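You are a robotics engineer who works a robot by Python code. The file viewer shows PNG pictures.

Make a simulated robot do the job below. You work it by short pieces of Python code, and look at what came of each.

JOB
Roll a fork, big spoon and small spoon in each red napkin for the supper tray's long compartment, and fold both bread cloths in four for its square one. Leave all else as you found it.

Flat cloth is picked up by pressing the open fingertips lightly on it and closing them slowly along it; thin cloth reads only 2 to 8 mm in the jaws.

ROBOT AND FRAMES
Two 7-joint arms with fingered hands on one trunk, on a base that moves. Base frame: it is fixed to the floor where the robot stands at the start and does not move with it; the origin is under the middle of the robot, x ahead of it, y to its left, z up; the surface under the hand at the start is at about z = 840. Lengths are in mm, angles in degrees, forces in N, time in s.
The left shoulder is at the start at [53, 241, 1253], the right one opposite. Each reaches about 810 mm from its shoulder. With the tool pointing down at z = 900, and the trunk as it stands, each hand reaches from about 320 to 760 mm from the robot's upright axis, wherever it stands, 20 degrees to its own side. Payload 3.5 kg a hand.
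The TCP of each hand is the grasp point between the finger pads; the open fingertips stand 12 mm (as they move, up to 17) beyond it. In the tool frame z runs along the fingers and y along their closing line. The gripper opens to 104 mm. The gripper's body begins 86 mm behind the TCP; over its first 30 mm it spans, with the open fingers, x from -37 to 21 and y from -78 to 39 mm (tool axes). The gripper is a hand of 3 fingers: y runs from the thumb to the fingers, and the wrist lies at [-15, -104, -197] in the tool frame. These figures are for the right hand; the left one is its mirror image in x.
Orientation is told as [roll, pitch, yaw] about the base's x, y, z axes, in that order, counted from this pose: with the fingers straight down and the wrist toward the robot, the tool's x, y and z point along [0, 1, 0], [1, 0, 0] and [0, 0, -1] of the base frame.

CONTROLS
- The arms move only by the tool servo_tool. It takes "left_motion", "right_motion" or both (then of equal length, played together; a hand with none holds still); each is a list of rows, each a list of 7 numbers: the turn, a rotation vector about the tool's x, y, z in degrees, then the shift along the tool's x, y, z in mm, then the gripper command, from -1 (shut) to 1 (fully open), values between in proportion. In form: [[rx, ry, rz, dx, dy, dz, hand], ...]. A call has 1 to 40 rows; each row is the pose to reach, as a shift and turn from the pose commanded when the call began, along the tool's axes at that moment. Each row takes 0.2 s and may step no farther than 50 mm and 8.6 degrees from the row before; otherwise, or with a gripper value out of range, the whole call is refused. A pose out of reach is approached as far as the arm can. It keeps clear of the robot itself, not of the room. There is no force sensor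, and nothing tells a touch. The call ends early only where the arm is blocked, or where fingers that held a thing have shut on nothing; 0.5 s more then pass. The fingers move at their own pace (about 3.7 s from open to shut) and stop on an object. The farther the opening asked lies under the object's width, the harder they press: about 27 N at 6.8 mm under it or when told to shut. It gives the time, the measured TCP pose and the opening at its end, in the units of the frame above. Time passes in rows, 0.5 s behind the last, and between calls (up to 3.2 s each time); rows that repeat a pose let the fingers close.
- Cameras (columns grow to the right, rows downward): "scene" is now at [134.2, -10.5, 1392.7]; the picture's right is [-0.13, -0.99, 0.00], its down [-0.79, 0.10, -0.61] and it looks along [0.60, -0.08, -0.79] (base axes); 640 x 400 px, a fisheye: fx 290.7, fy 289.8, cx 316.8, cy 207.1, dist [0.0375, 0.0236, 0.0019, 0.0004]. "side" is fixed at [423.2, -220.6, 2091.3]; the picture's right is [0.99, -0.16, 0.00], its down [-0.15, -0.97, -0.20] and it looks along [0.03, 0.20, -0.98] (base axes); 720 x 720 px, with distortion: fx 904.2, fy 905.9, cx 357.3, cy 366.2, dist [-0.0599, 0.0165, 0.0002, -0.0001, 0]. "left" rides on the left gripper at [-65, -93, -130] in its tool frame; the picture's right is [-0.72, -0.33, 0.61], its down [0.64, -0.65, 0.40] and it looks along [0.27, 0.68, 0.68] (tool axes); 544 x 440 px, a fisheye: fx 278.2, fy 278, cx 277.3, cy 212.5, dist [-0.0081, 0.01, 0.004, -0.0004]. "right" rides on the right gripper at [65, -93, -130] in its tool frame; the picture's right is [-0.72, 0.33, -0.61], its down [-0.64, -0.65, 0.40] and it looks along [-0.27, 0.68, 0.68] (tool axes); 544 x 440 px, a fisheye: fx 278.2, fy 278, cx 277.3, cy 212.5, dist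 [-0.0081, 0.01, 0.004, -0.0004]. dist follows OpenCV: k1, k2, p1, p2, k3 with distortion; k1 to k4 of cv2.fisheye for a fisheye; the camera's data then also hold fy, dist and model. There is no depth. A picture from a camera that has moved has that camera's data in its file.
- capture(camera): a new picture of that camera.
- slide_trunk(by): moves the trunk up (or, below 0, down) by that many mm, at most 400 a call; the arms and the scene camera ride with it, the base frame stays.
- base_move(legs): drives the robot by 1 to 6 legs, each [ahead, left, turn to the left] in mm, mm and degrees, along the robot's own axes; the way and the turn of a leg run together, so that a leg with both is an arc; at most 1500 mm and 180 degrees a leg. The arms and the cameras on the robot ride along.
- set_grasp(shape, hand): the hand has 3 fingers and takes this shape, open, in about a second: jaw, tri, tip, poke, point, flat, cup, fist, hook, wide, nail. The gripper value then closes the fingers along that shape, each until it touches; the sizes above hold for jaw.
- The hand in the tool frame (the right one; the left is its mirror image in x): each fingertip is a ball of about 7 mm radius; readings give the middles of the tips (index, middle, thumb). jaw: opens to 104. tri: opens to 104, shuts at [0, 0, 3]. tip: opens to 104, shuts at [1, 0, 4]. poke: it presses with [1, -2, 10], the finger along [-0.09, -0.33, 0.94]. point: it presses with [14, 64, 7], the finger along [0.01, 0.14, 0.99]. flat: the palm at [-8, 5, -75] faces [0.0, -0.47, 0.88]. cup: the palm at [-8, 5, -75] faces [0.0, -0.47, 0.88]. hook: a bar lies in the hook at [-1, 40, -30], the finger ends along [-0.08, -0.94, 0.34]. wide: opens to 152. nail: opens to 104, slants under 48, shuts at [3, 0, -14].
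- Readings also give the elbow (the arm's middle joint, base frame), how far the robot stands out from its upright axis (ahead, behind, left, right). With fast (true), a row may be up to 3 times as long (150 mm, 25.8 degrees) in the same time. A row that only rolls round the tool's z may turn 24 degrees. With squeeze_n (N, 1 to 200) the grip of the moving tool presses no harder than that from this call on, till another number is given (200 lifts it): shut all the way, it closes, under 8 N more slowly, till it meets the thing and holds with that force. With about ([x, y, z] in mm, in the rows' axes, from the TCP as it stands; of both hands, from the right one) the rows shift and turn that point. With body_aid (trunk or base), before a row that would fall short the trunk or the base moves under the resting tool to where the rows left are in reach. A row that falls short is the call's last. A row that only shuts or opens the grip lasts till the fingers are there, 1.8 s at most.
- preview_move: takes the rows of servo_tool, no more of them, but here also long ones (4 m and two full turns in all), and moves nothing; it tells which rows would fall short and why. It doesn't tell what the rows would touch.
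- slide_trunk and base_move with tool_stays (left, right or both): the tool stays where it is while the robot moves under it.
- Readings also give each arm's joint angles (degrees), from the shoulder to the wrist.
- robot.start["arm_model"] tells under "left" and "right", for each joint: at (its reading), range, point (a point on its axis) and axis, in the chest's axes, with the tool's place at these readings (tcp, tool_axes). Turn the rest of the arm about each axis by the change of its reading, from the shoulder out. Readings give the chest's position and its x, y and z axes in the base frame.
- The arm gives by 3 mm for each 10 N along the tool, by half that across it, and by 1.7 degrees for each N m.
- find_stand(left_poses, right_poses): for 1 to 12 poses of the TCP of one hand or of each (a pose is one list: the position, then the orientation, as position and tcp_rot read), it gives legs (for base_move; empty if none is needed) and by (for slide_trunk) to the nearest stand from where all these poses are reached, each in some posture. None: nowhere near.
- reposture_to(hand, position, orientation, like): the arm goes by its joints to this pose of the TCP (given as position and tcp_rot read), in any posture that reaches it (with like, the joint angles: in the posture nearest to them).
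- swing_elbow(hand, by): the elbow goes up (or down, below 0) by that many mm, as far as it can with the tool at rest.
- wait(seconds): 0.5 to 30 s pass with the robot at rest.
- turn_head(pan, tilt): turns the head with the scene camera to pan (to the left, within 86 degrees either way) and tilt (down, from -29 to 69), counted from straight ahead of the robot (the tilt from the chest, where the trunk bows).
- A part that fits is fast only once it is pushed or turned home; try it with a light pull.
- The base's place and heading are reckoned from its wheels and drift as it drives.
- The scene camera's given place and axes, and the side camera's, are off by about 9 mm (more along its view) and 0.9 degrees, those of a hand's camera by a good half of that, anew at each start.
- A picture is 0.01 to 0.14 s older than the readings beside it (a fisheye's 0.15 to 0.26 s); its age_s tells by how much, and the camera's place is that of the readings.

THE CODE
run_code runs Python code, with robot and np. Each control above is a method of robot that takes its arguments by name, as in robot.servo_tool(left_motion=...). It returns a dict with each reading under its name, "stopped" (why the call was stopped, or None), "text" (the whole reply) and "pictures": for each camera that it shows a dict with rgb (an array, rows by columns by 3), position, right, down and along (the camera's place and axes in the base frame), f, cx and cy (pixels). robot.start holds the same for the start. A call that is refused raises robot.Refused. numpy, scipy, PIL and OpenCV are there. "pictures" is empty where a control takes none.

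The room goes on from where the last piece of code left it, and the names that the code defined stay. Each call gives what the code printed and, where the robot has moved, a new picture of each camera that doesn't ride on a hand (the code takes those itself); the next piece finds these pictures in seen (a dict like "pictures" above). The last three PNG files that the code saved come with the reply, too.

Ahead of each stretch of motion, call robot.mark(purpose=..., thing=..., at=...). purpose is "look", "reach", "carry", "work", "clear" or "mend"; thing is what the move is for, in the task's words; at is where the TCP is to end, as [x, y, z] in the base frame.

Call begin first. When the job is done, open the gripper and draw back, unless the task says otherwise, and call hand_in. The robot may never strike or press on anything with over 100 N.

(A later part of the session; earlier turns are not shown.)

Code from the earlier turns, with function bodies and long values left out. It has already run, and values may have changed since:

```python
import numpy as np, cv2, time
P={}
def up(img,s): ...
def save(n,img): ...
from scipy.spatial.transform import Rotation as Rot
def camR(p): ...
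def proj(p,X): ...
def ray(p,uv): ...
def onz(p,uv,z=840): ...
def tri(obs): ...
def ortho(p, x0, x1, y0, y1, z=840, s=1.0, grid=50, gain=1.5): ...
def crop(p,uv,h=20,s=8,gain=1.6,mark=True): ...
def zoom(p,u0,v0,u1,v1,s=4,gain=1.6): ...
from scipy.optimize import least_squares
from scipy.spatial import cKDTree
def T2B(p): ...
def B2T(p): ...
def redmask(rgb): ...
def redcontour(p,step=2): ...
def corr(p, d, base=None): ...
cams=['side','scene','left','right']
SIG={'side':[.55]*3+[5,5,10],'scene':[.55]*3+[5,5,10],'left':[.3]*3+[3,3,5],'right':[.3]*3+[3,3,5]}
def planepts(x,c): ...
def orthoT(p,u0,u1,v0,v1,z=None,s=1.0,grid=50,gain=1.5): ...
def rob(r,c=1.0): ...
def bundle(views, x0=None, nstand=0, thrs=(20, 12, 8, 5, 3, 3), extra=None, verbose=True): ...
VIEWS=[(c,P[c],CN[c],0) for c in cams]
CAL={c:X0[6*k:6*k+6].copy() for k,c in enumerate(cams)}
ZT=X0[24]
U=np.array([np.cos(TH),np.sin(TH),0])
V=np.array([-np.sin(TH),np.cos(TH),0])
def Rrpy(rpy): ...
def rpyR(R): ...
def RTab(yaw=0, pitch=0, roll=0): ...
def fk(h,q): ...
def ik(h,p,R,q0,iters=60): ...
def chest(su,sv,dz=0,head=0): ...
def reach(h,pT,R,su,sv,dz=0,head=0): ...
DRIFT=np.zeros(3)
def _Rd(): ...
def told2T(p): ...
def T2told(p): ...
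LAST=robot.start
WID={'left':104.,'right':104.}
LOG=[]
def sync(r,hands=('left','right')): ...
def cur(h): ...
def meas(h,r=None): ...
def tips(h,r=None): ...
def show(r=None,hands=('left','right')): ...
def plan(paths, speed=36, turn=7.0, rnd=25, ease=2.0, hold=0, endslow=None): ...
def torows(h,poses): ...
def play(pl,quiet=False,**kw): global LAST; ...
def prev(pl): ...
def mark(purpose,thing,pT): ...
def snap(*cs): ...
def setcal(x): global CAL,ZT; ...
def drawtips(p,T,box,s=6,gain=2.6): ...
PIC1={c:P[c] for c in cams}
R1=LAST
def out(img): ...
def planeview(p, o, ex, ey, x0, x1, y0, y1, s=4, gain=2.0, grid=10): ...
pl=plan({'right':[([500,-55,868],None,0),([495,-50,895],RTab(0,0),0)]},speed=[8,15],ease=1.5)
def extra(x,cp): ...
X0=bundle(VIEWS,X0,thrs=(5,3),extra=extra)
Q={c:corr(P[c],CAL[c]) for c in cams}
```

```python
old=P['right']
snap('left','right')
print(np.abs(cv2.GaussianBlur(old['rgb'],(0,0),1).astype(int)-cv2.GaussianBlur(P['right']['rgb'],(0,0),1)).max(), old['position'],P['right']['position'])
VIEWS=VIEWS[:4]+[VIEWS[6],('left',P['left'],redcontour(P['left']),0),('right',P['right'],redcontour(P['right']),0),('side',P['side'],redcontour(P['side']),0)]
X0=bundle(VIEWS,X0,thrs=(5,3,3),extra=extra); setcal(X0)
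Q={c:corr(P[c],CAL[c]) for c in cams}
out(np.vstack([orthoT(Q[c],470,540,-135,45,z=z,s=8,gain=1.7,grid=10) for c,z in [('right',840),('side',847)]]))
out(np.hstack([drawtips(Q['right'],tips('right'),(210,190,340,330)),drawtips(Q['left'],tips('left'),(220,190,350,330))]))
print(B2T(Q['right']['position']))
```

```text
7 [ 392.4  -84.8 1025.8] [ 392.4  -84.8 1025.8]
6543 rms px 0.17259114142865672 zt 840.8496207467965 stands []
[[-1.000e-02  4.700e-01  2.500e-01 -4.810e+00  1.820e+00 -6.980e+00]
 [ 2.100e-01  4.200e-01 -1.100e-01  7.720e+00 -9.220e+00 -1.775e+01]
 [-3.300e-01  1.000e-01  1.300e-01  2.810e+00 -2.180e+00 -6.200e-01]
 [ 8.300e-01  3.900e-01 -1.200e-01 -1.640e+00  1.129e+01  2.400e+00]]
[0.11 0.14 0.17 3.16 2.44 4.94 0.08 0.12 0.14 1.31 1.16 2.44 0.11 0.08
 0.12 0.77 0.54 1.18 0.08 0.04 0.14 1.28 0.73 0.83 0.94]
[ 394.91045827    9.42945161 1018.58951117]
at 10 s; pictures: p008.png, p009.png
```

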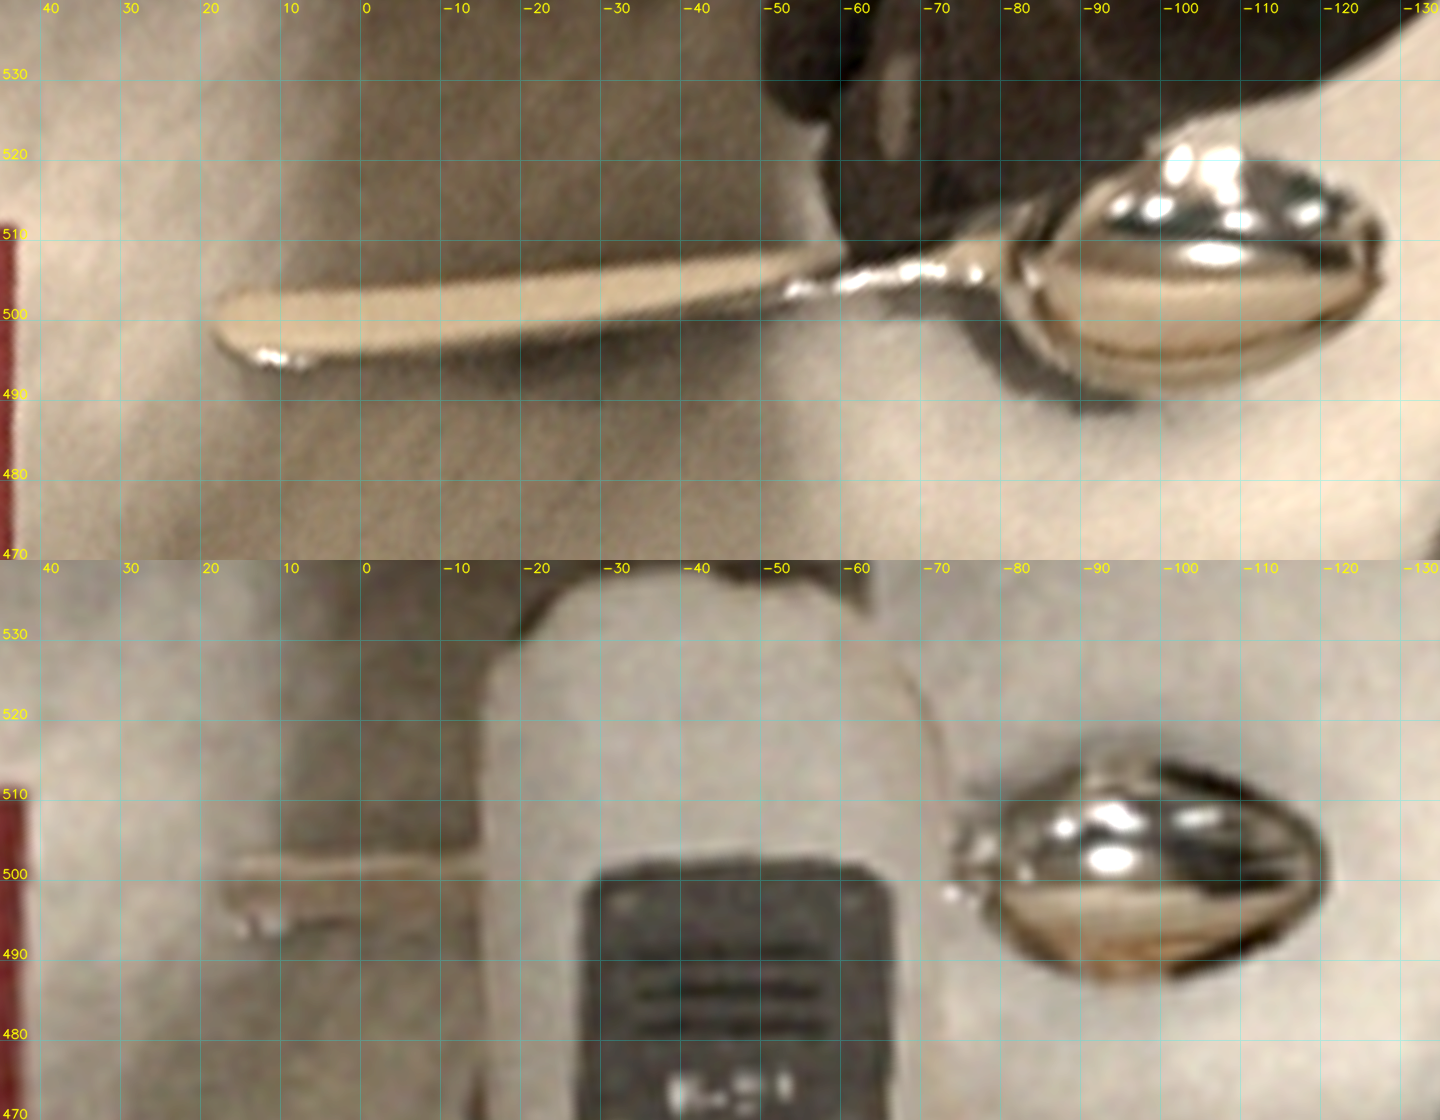

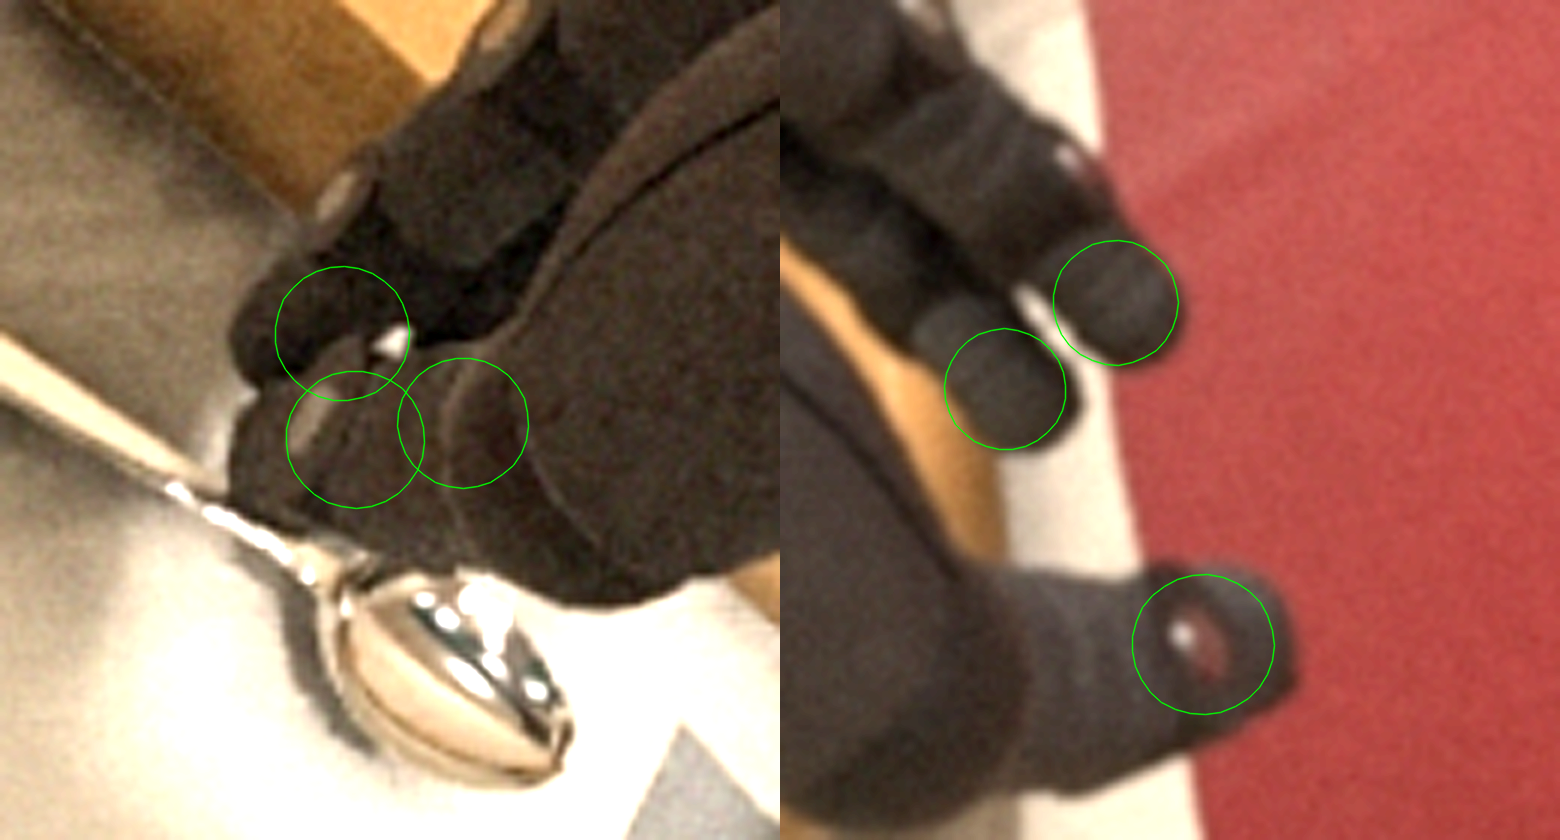

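```python
from scipy.sparse import lil_matrix
def tooltips(r,h,ext=2.5):
    R=Rrpy(r[h+'_tcp_rot']); return np.array(r[h+'_position'])+(np.array(r[h+'_fingertips'])+[0,0,ext])@R.T
S0=robot.start
TIPOBS=[('left',VIEWS[2][1],tooltips(S0,'left')[:2],[(260.1,203.7),(245.7,218.7)]),('right',VIEWS[3][1],tooltips(S0,'right')[:2],[(284.9,194.6),(300.7,209.9)]),
        ('left',PIC1['left'],tooltips(R1,'left')[:2],[(279.1,244.6),(260.4,255.9)]),('right',PIC1['right'],tooltips(R1,'right')[:2],[(263.7,237.9),(283.2,249.1)])]
def bundle(views,x0,nstand=0,thrs=(5,3),zt=(840.5,1.0),step=3):
    nv=len(views); o=25+3*nstand
    x=np.zeros(o+6*nv); x[:len(x0)]=x0
    vs=[(v[0],v[1],(v[2][0],v[2][1]),v[3]) for v in views]
    def cp(x,k):
        v=vs[k];c=cams.index(v[0]); b=None if (v[0]=='side' or v[3]==0) else x[25+3*(v[3]-1):28+3*(v[3]-1)]
        return corr(v[1],x[6*c:6*c+6]+x[o+6*k:o+6*k+6],b)
    SL=np.concatenate([[.01]*3+[.05]*3 if v[0]=='side' else [.15]*3+[.7]*3 for v in vs])
    def pl_(x,k):
        q=cp(x,k);pts,n=vs[k][2]
        A=onz(q,pts,x[24])[:,:2]; t=np.stack([-n[:,1],n[:,0]],-1)
        Tn=onz(q,pts+t*0.5,x[24])[:,:2]-A; N=np.stack([Tn[:,1],-Tn[:,0]],-1);N/=np.linalg.norm(N,axis=1)[:,None]
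        oo=onz(q,pts+n*0.5,x[24])[:,:2]-A; sc=(oo*N).sum(1)*2; N*=np.sign(sc)[:,None]
        return A,N,np.abs(sc)
    refs=[k for k,v in enumerate(vs) if v[0]=='side']
    for thr in thrs:
        S=[pl_(x,k) for k in range(nv)];pairs=[]
        for a in range(nv):
            if a in refs: continue
            for b in refs:
                d,j=cKDTree(np.hstack([S[b][0],S[b][1]*20])).query(np.hstack([S[a][0],S[a][1]*20]));ok=d<thr+3
                i=np.where(ok)[0];j=j[ok]; pairs.append((a,b,i,j,S[b][2][j]/np.hypot(S[a][2][i],S[b][2][j])))
        def res(x):
            q=[cp(x,k) for k in range(nv)];A=[None if k in refs else onz(q[k],v[2][0],x[24]) for k,v in enumerate(vs)]
            r=[rob(((proj(q[b],A[a][i])-vs[b][2][0][j])*vs[b][2][1][j]).sum(1)*w/0.3)*0.35 for a,b,i,j,w in pairs if len(i)]
            for c,p,Xs,uv in TIPOBS:
                k=cams.index(c); r.append(((proj(corr(p,x[6*k:6*k+6]),Xs)-np.array(uv))/2.5).ravel())
            for k,c in enumerate(cams): r.append(x[6*k:6*k+6]/np.array(SIG[c]))
            r.append([(x[24]-zt[0])/zt[1]]); r.append(x[25:o]/np.tile([15,15,2],nstand)); r.append(x[o:]/SL)
            return np.concatenate(r)
        s=least_squares(res,x,max_nfev=15);x=s.x
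    n=sum(len(p_[2]) for p_ in pairs)
    print(n,'rms px %.3f'%(np.std(s.fun[:n])/0.35*0.3),'zt %.2f'%x[24],'stands',np.round(x[25:o],2),'tip res px',np.round(s.fun[n:n+4*len(TIPOBS)]*2.5,1))
    np.set_printoptions(suppress=True,linewidth=170)
    print(np.round(x[:24].reshape(4,6),2)); print('sd',np.round(np.sqrt(np.diag(np.linalg.inv(s.jac.T@s.jac)))[:o],1)); print('slack',np.round(x[o:].reshape(-1,6),2))
    return x[:o]
VIEWS.append(('right',PIC1['right'],redcontour(PIC1['right']),0))
X0=bundle(VIEWS,X0); setcal(X0)
Q={c:corr(P[c],CAL[c]) for c in cams}
out(np.vstack([orthoT(Q[c],470,540,-135,45,z=z,s=8,gain=1.7,grid=10) for c,z in [('right',840),('side',847)]]))
print(B2T(Q['right']['position']))
```

```text
3165 rms px 0.163 zt 840.95 stands [] tip res px [ 2.2  1.5  1.8  0.3  0.4  2.9  0.5  1.6 -1.4 -1.6 -1.1  1.4  2.7 -3.9
  2.9 -1.3]
[[ -0.1    0.4    0.34  -2.15   0.71  -5.97]
 [  0.21   0.52  -0.07   7.33  -9.86 -16.77]
 [ -0.3    0.05   0.24   3.    -3.09   0.35]
 [ -0.14   0.07  -0.45   2.68   6.04   1.7 ]]
sd [0.1 0.2 0.2 3.4 3.2 4.1 0.2 0.2 0.2 1.7 1.7 2.2 0.1 0.1 0.1 0.8 0.7 1.2 0.2 0.2 0.1 1.  0.9 1.4 0.8]
slack [[-0.    0.   -0.   -0.   -0.    0.  ]
 [ 0.01  0.01 -0.    0.1  -0.13 -0.05]
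 [-0.01  0.14 -0.05  0.1  -0.49  0.12]
 [ 0.05  0.02  0.    0.01 -0.3   0.12]
 [ 0.01  0.03 -0.    0.04 -0.06 -0.03]
 [-0.04 -0.15  0.11 -0.05  0.17 -0.13]
 [-0.13 -0.06 -0.13 -0.29  1.12  0.03]
 [ 0.    0.    0.   -0.    0.   -0.  ]
 [ 0.04 -0.06  0.01 -0.32 -0.35 -0.18]]
[ 399.24675789    9.89502465 1023.8499398 ]
at 10 s; pictures: p010.png
```

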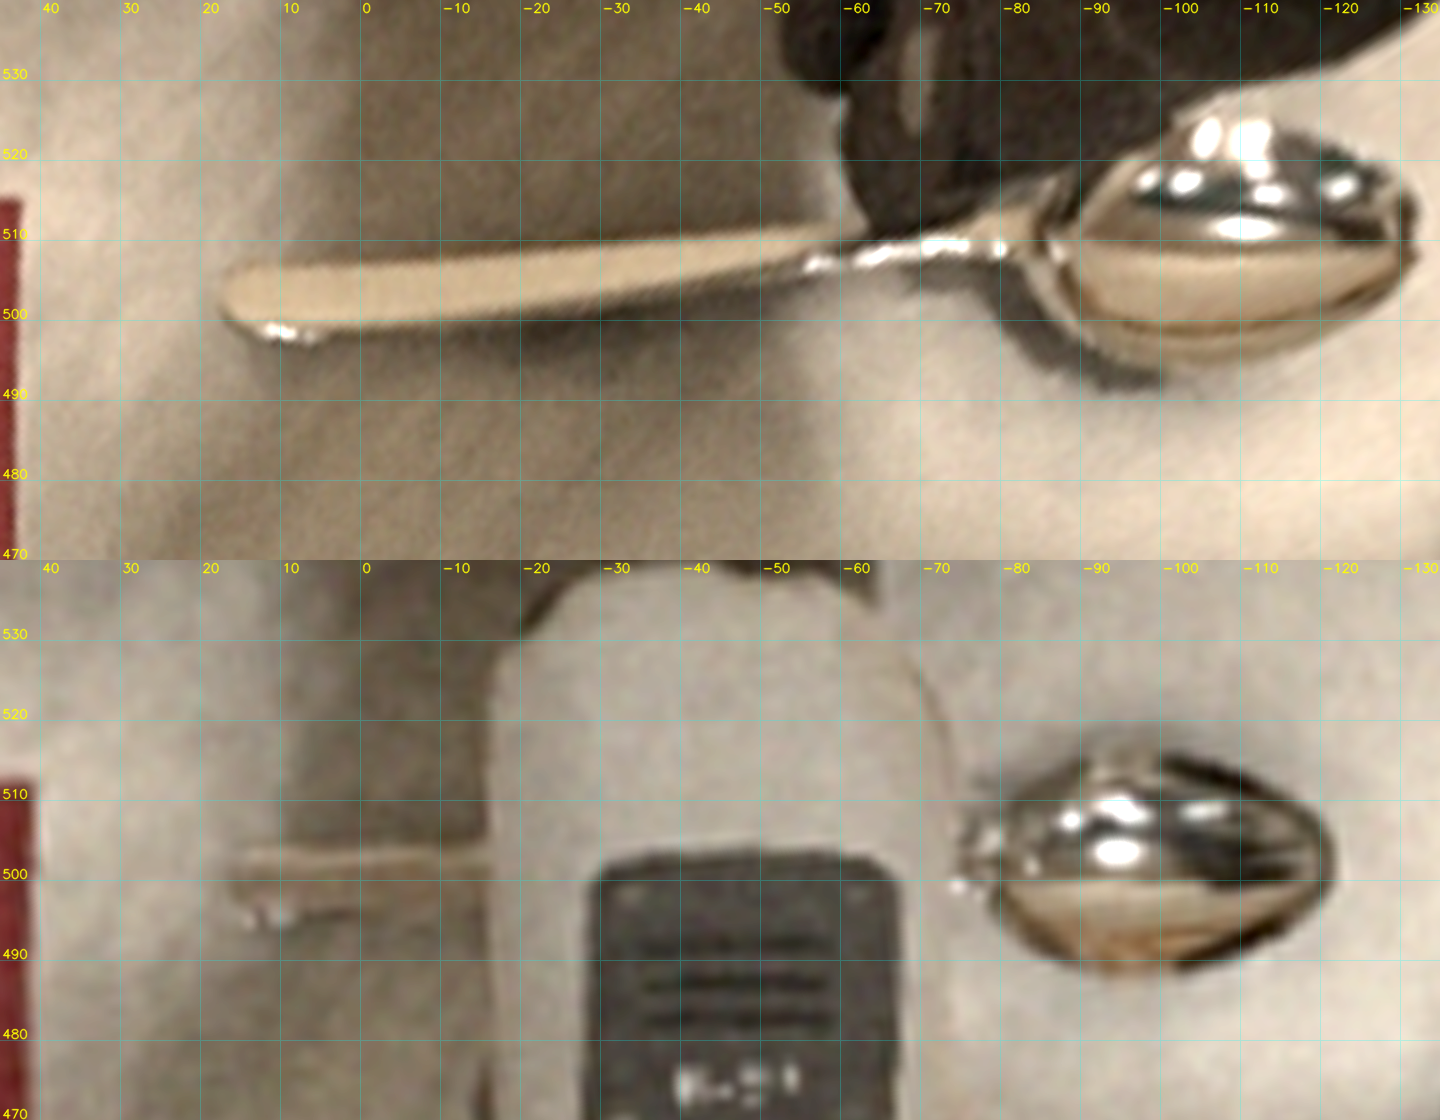

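```python
WID['right']=0
mark('mend','small spoon',[500.5,-56,851])
pl=plan({'right':[([500,-56,872],RTab(1,-4),17),([500,-56,851.5],None,17)]},speed=[8,7],turn=3,ease=1.5)
r=play(pl); print(tips('right').round(1))
pl=plan({'right':[([501,-56,851],RTab(1,-3),0)]},speed=3,turn=3,ease=1,hold=3)
r=play(pl,squeeze_n=8); print(tips('right').round(1))
snap('left','right')
out(np.hstack([zoom(Q['right'],140,150,360,350,4,2.2),zoom(Q['left'],190,70,310,170,8,2.2)]))
```

```text
right T [500.1 -56.  852.9] err [0.1 0.  1.4] rot err 0.2 w 19.2 tips [[6.2, 14.9, 3.6], [-11.1, 16.0, 2.6], [0.3, -16.6, 3.0]] q [44, 39, -70, 112, 9, -83, 82] elbow [ 314. -342. 1064.]
t 12.1
[[515.2 -49.6 850.3]
 [516.4 -66.8 851.5]
 [483.8 -55.9 848.7]]
right T [501.3 -55.7 851.5] err [0.3 0.3 0.5] rot err 0.2 w 9.0 tips [[4.9, 9.0, 2.6], [-11.3, 10.4, 2.9], [-0.5, -8.3, 1.4]] q [44, 39, -70, 111, 10, -82, 82] elbow [ 314. -341. 1065.]
t 14.2
[[510.3 -50.6 849.3]
 [512.  -66.8 849.2]
 [493.1 -56.3 849.7]]
at 14 s; pictures: scene, side, p011.png
```

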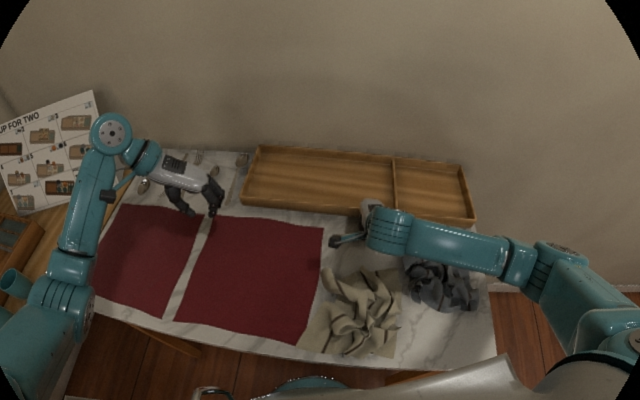

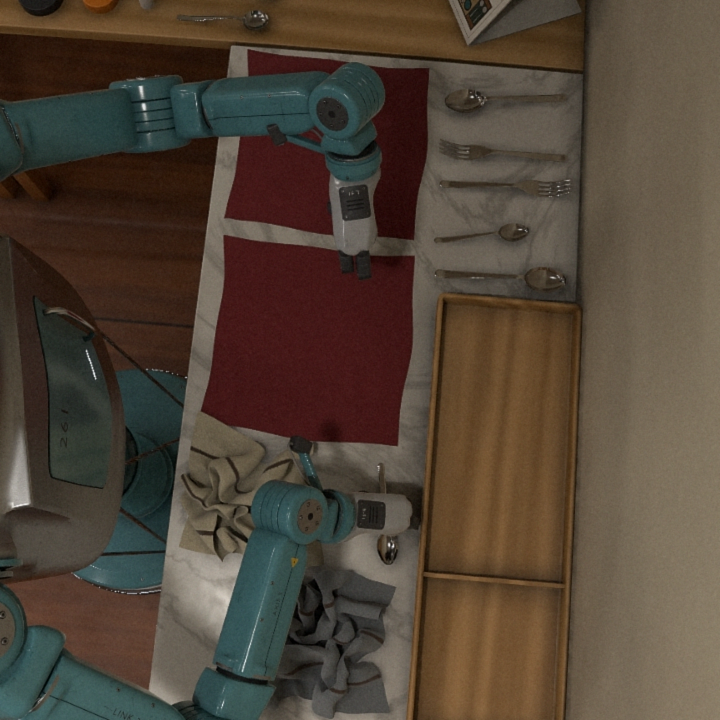

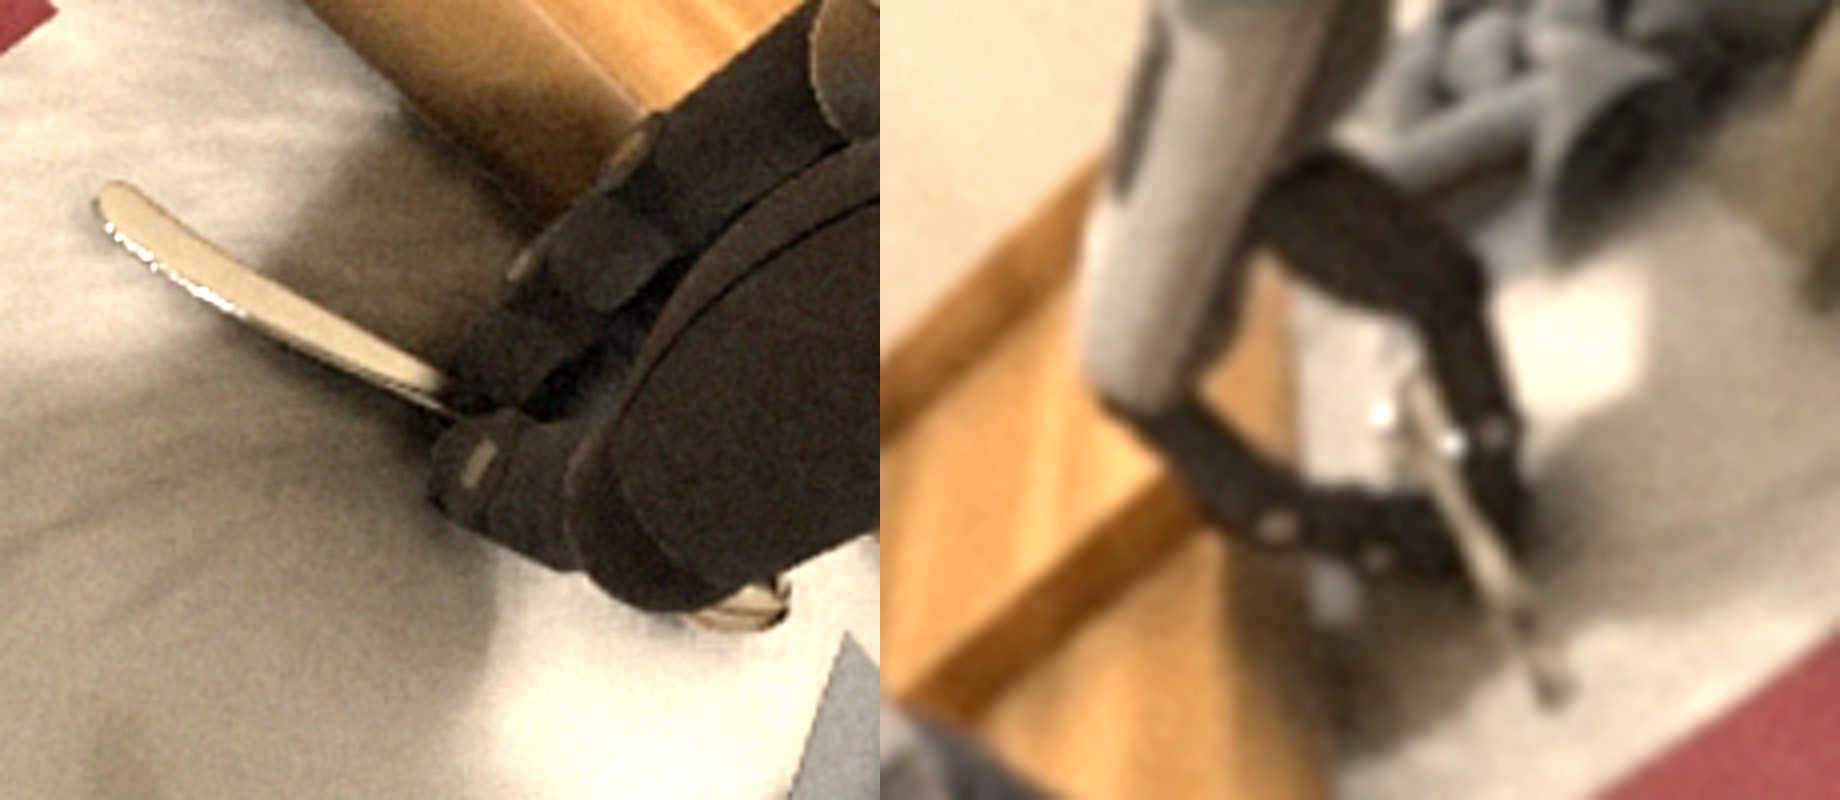

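```python
mark('carry','small spoon',[490,-52,915])
pl=plan({'right':[([501,-56,872],None,0),([490,-52,915],RTab(1,0),0)]},speed=[8,14],ease=1.5)
r=play(pl)
snap('left','right')
out(np.hstack([zoom(Q['right'],140,150,360,350,4,2.2),zoom(Q['left'],180,50,300,150,8,2.2)]))
```

```text
right T [489.9 -52.1 914.9] err [-0.1 -0.1 -0.1] rot err 0.1 w 8.7 tips [[6.4, 7.5, 3.1], [-10.8, 9.5, 3.5], [-0.5, -8.3, 1.4]] q [50, 40, -66, 119, 20, -93, 79] elbow [ 331. -342. 1085.]
t 16.1
at 16 s; pictures: scene, side, p012.png
```

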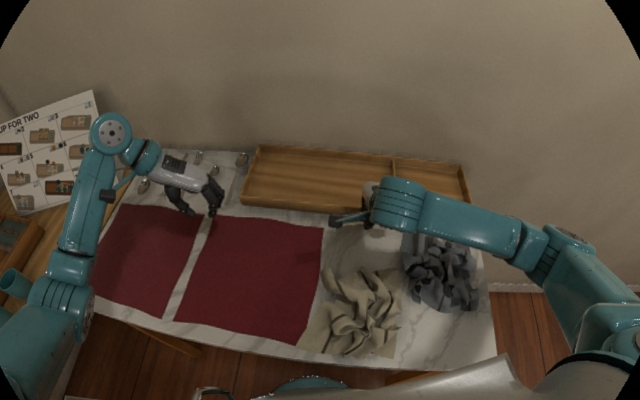

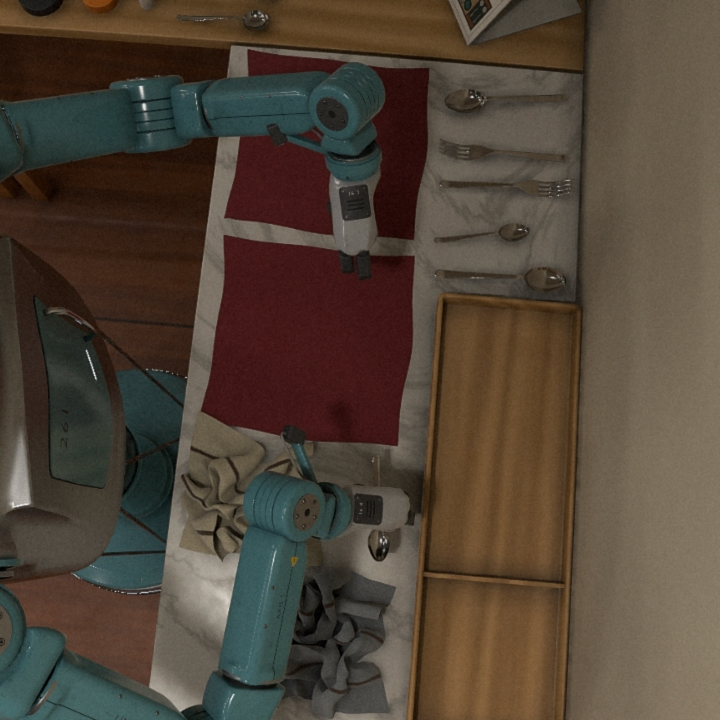

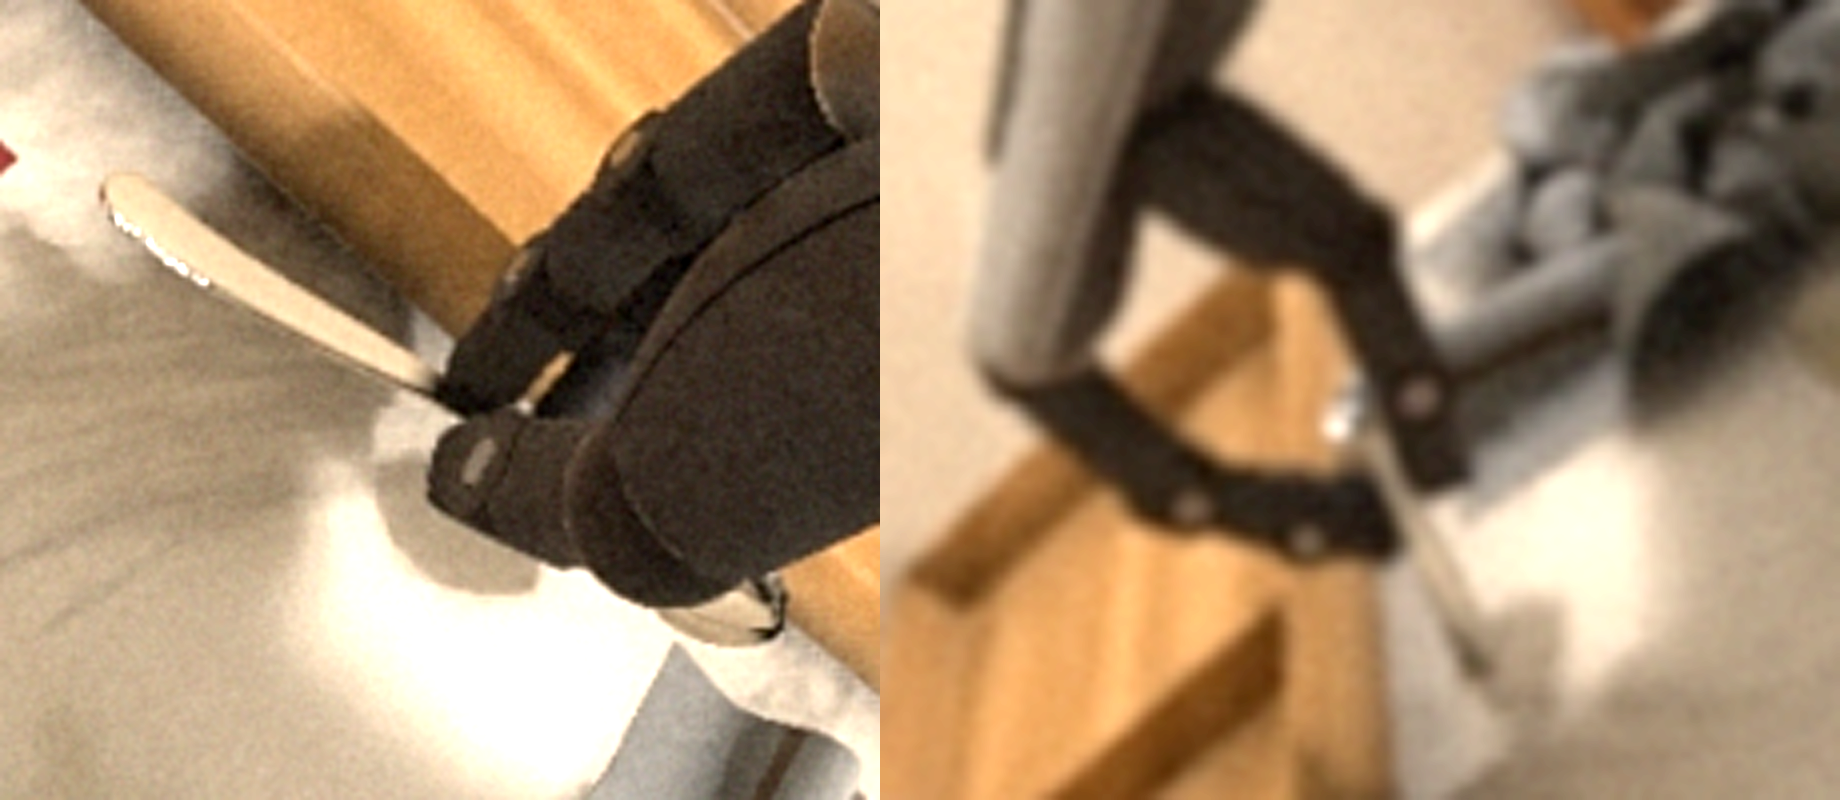

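```python
snap('side','scene')
out(orthoT(Q['scene'],50,450,-400,900,z=0,s=1.4,gain=2.4))
out(orthoT(Q['side'],-450,150,-350,900,z=0,s=1.4,gain=2.6))
```

```text
at 16 s; pictures: p013.png, p014.png
```

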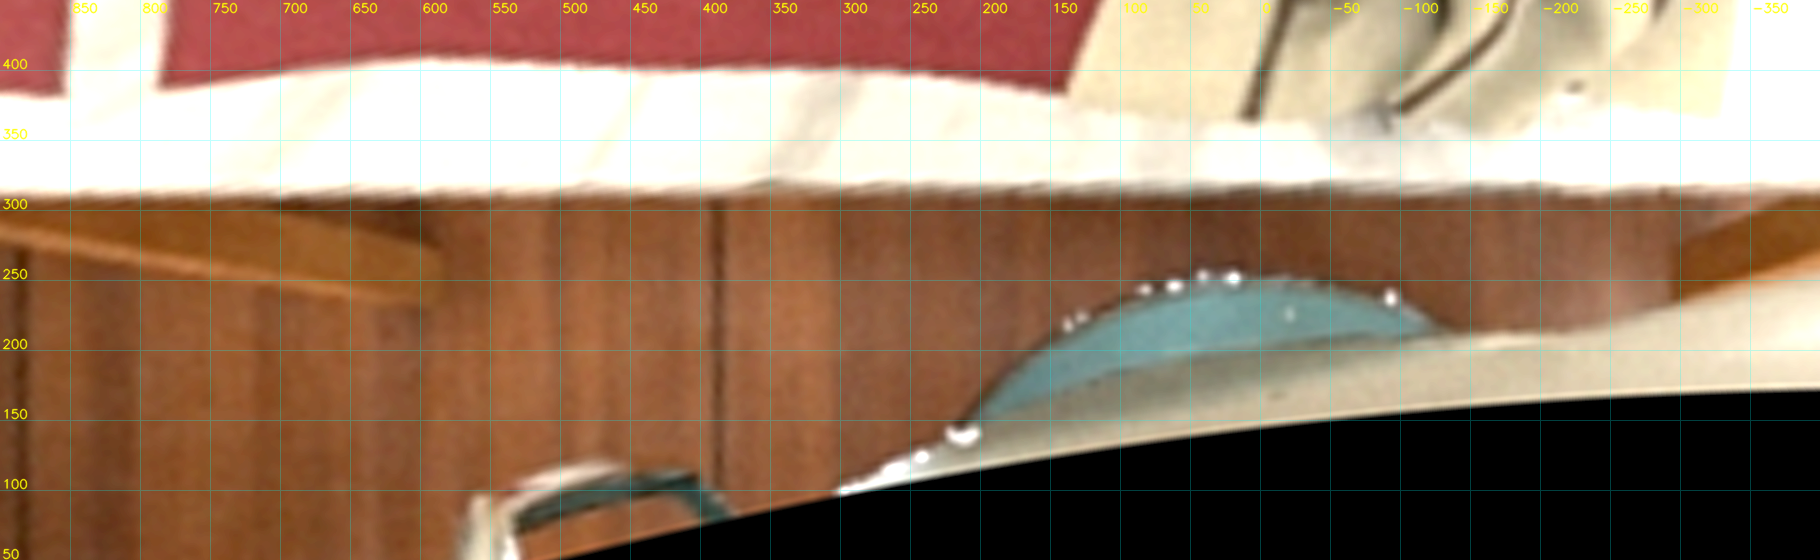

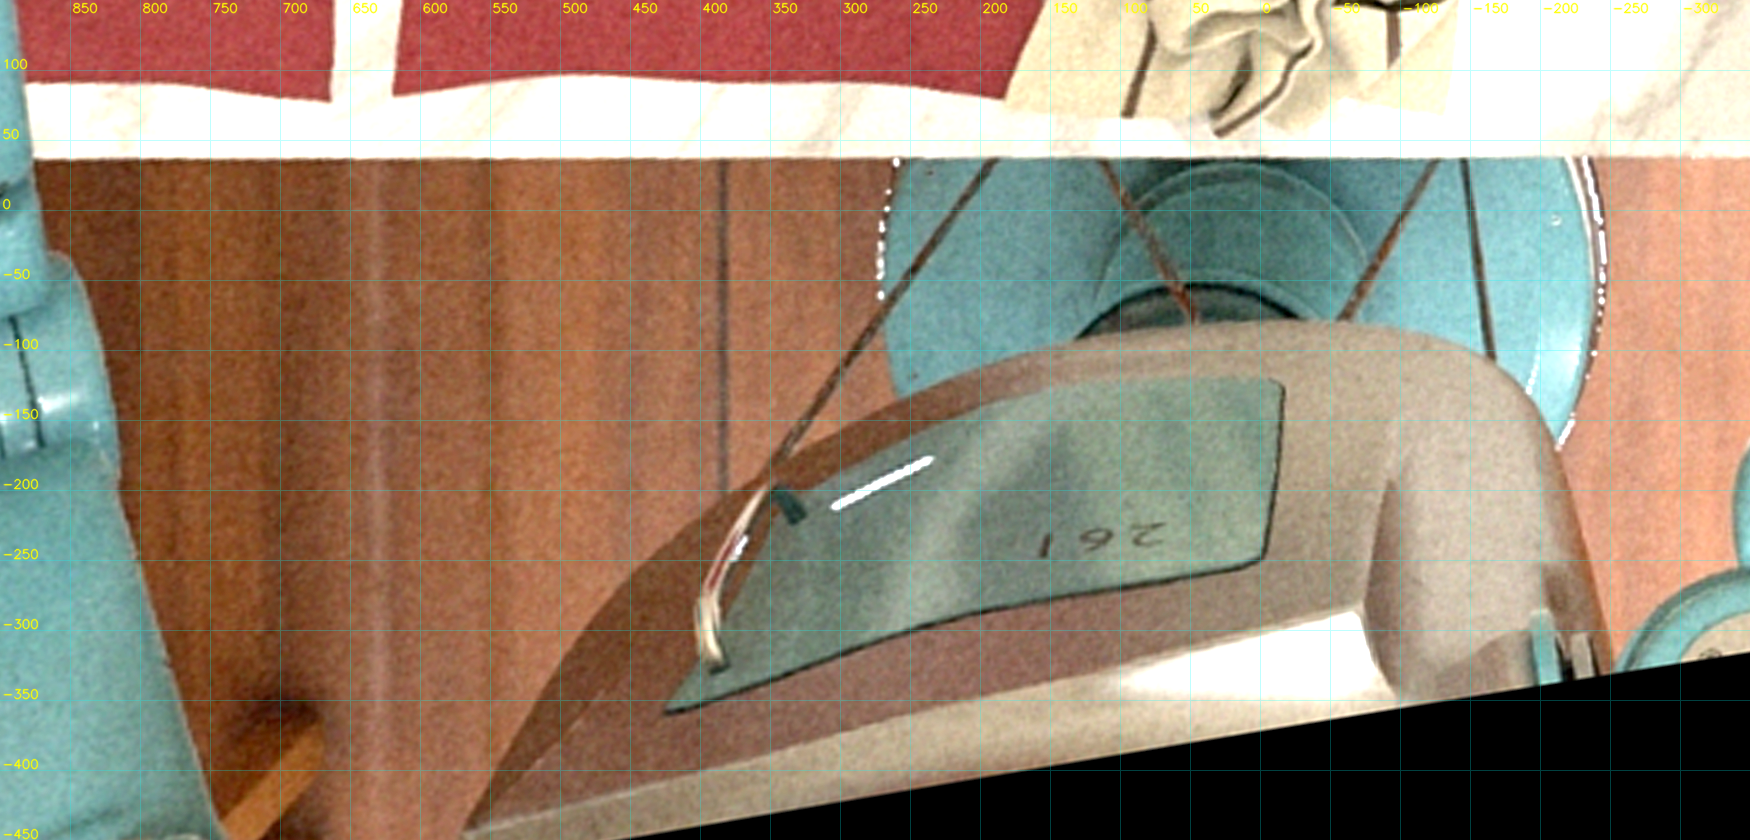

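```python
def robotT(r=None):
    x,y,h=(r or LAST)['robot x, y, heading']; p=told2T([x,y,0]); return p[0],p[1],h+DRIFT[2]+14.5
def drive(u,v,head=0,**kw):
    global LAST
    u0,v0,h0=robotT(); dth=head-h0; a=np.radians(-(h0+dth/2))
    d=np.array([[np.cos(a),-np.sin(a)],[np.sin(a),np.cos(a)]])@np.array([u-u0,v-v0])/np.sinc(dth/360)
    print('leg',d.round(1),round(dth,1))
    r=robot.base_move(legs=[[float(d[0]),float(d[1]),float(dth)]],**kw); LAST=r; LOG.append(r); sync(r); show(r); print('robot',np.round(robotT(),1)); return r
mark('carry','small spoon',[519,192,915])
r=drive(58,370,0)
```

```text
leg [104.7 355.7] -14.5
left T [535.2 527.4 980.4] err [0. 0. 0.] rot err 0.0 w 25.1 tips [[-6.1, 20.3, 4.3], [11.0, 20.6, 3.7], [0.4, -21.6, 3.7]] q [46, 24, -22, 91, 71, -101, -54] elbow [ 311.  716. 1058.]
right T [520.2 194.1 914.7] err [0. 0. 0.] rot err 0.0 w 8.7 tips [[6.4, 7.5, 3.1], [-10.8, 9.5, 3.5], [-0.5, -8.3, 1.4]] q [50, 40, -66, 119, 20, -93, 79] elbow [ 297.  -49. 1085.]
t 18.6
robot [ 57.2 361.    0.5]
at 19 s; pictures: scene, side
```

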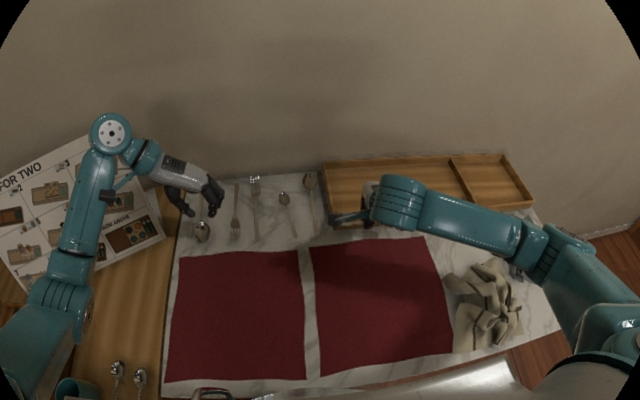

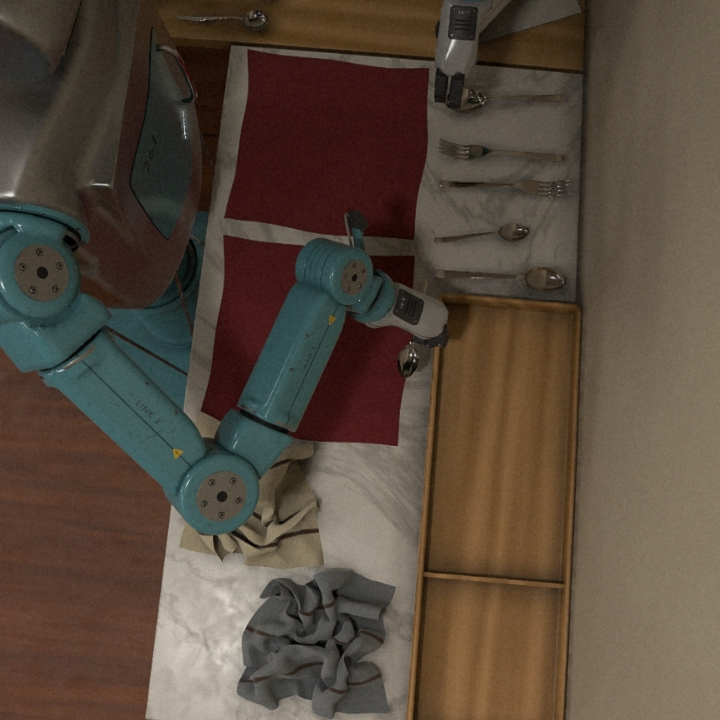

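```python
snap('left','right','scene','side')
VIEWS2=[VIEWS[i] for i in (0,1,2,3,5,6,7,8)]+[(c,P[c],redcontour(P[c]),1) for c in ['left','right','scene']]
X1=bundle(VIEWS2,X0,nstand=1,thrs=(15,8,4,3)); setcal(X1); DRIFT=X1[25:28].copy()
snap('left','right','scene','side')
print(robotT())
out(np.hstack([orthoT(Q[c],520,760,410,640,z=z,s=3.6,gain=1.8,grid=10) for c,z in [('side',848),('scene',848)]]))
out(np.hstack([up(P['left']['rgb'],1.6),up(P['right']['rgb'],1.6)]))
```

```text
4171 rms px 0.165 zt 841.06 stands [ 0.32 -1.16  0.1 ] tip res px [ 2.4  1.4  2.   0.1  0.5  2.9  0.6  1.6 -1.2 -1.9 -0.9  1.1  3.  -4.2  3.1 -1.6]
[[ -0.04   0.44   0.28  -3.36   1.98  -6.48]
 [  0.24   0.51  -0.16   7.41  -9.28 -17.11]
 [ -0.28   0.05   0.16   2.86  -2.93  -0.09]
 [ -0.02   0.15  -0.47   2.29   6.54   1.12]]
sd [0.1 0.1 0.2 2.8 2.4 4.  0.2 0.2 0.2 1.5 1.6 2.1 0.1 0.1 0.1 0.7 0.7 1.2 0.2 0.2 0.1 1.  0.8 1.1 0.8 1.1 1.2 0.1]
slack [[-0.   -0.   -0.   -0.    0.    0.  ]
 [ 0.02 -0.01  0.04  0.14 -0.21 -0.15]
 [-0.06  0.11 -0.01  0.17 -0.48  0.15]
 [ 0.04  0.    0.02 -0.04 -0.33  0.09]
 [-0.05 -0.12  0.11  0.08  0.1  -0.1 ]
 [-0.13 -0.05 -0.1  -0.25  1.02  0.04]
 [ 0.    0.    0.    0.    0.   -0.  ]
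 [ 0.05 -0.04  0.04 -0.26 -0.46 -0.16]
 [ 0.06 -0.02 -0.07 -0.3   0.15 -0.08]
 [ 0.01  0.   -0.06 -0.12  0.35 -0.03]
 [-0.    0.05 -0.06  0.    0.03  0.06]]
(np.float64(57.55061410198369), np.float64(359.3452445634599), np.float64(0.6036728986458826))
at 19 s; pictures: p015.png, p016.png
```

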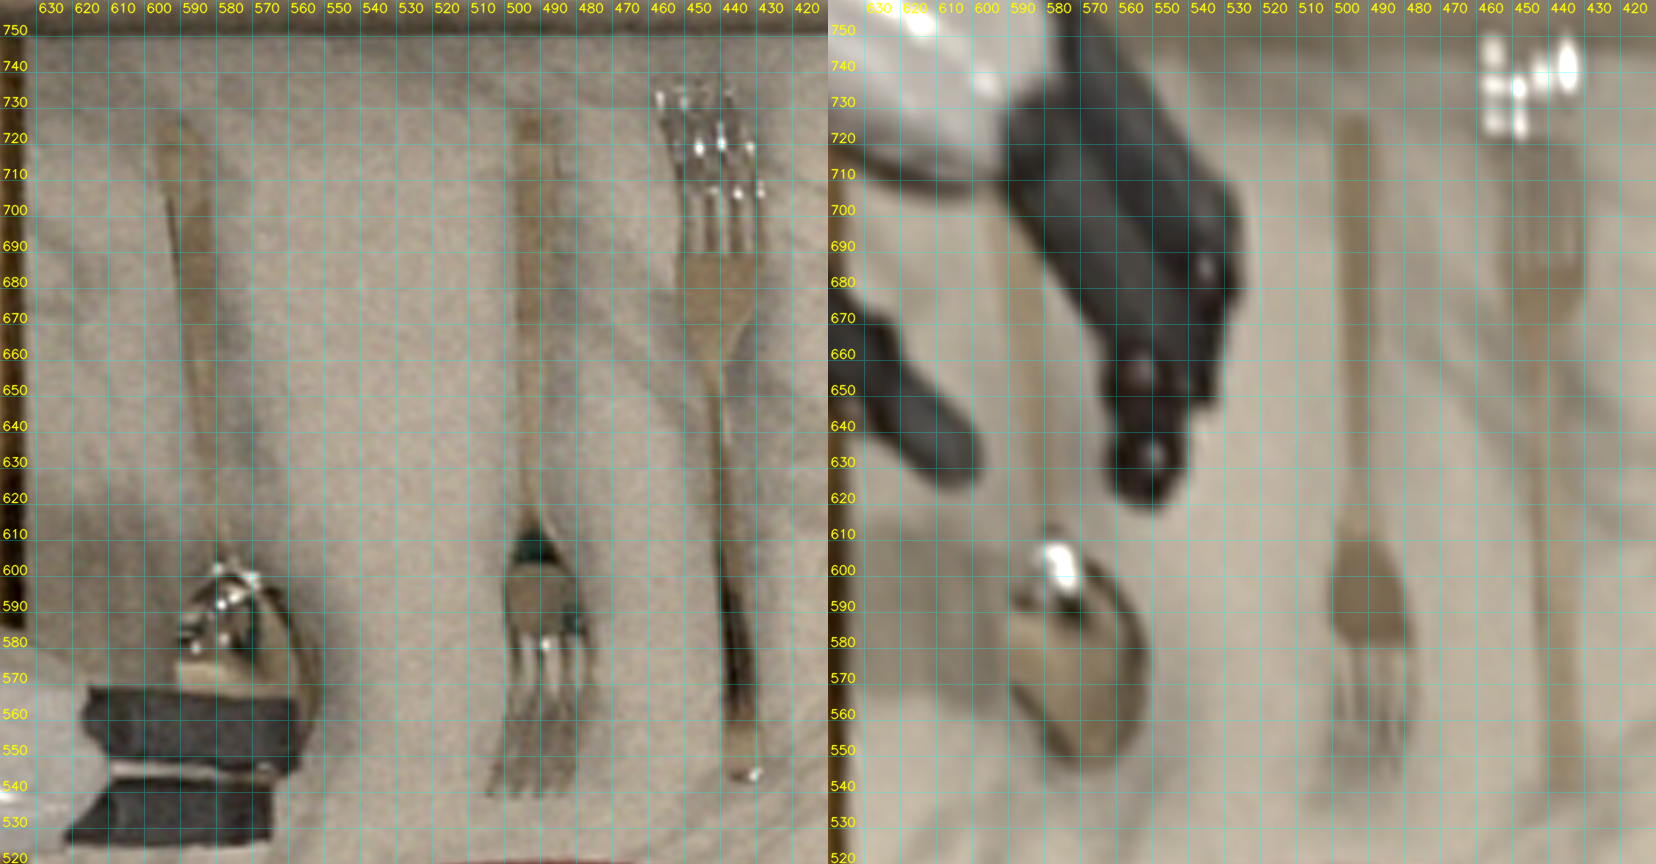

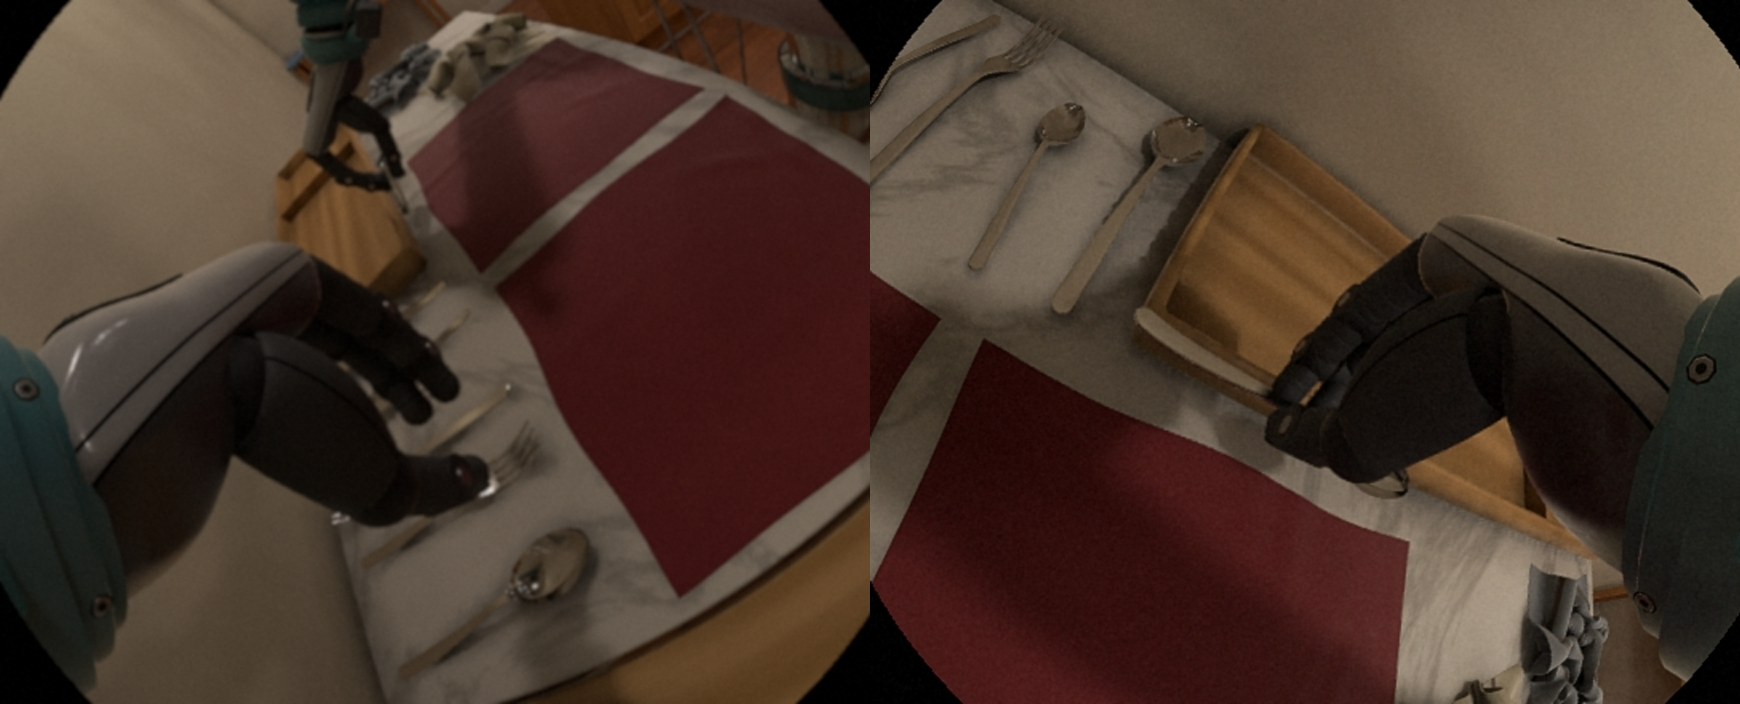

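```python
out(np.hstack([orthoT(Q[c],530,740,470,610,z=z,s=4.2,gain=1.9,grid=10) for c,z in [('side',851),('scene',851),('left',851)]]))
def Rz(a): return Rot.from_euler('z',a,degrees=True).as_matrix()
def Rv(a): return Rot.from_rotvec(V*np.radians(a)).as_matrix()
def Ru(a): return Rot.from_rotvec(U*np.radians(a)).as_matrix()
Rp=Rz(7.5)@RTab(-90,-10)
pl=plan({'left':[([610,574,915],Rp,22),([629,579.5,872],None,22),([629,579.5,852],None,22),([625,579,890],None,0),([520,540,915],Rz(30)@Rp,0),([410,482,885],Rv(6)@Rz(82.5)@Rp,0),([410,482,856],None,0)]})
prev(pl)
```

```text
24 rows: every row is in reach
left fingertips at the last pose, as now bent (base frame): [[536.0, 355.0, 849.0], [540.0, 371.0, 852.0], [498.0, 371.0, 855.0]]
at 19 s; pictures: scene, side, p017.png
```

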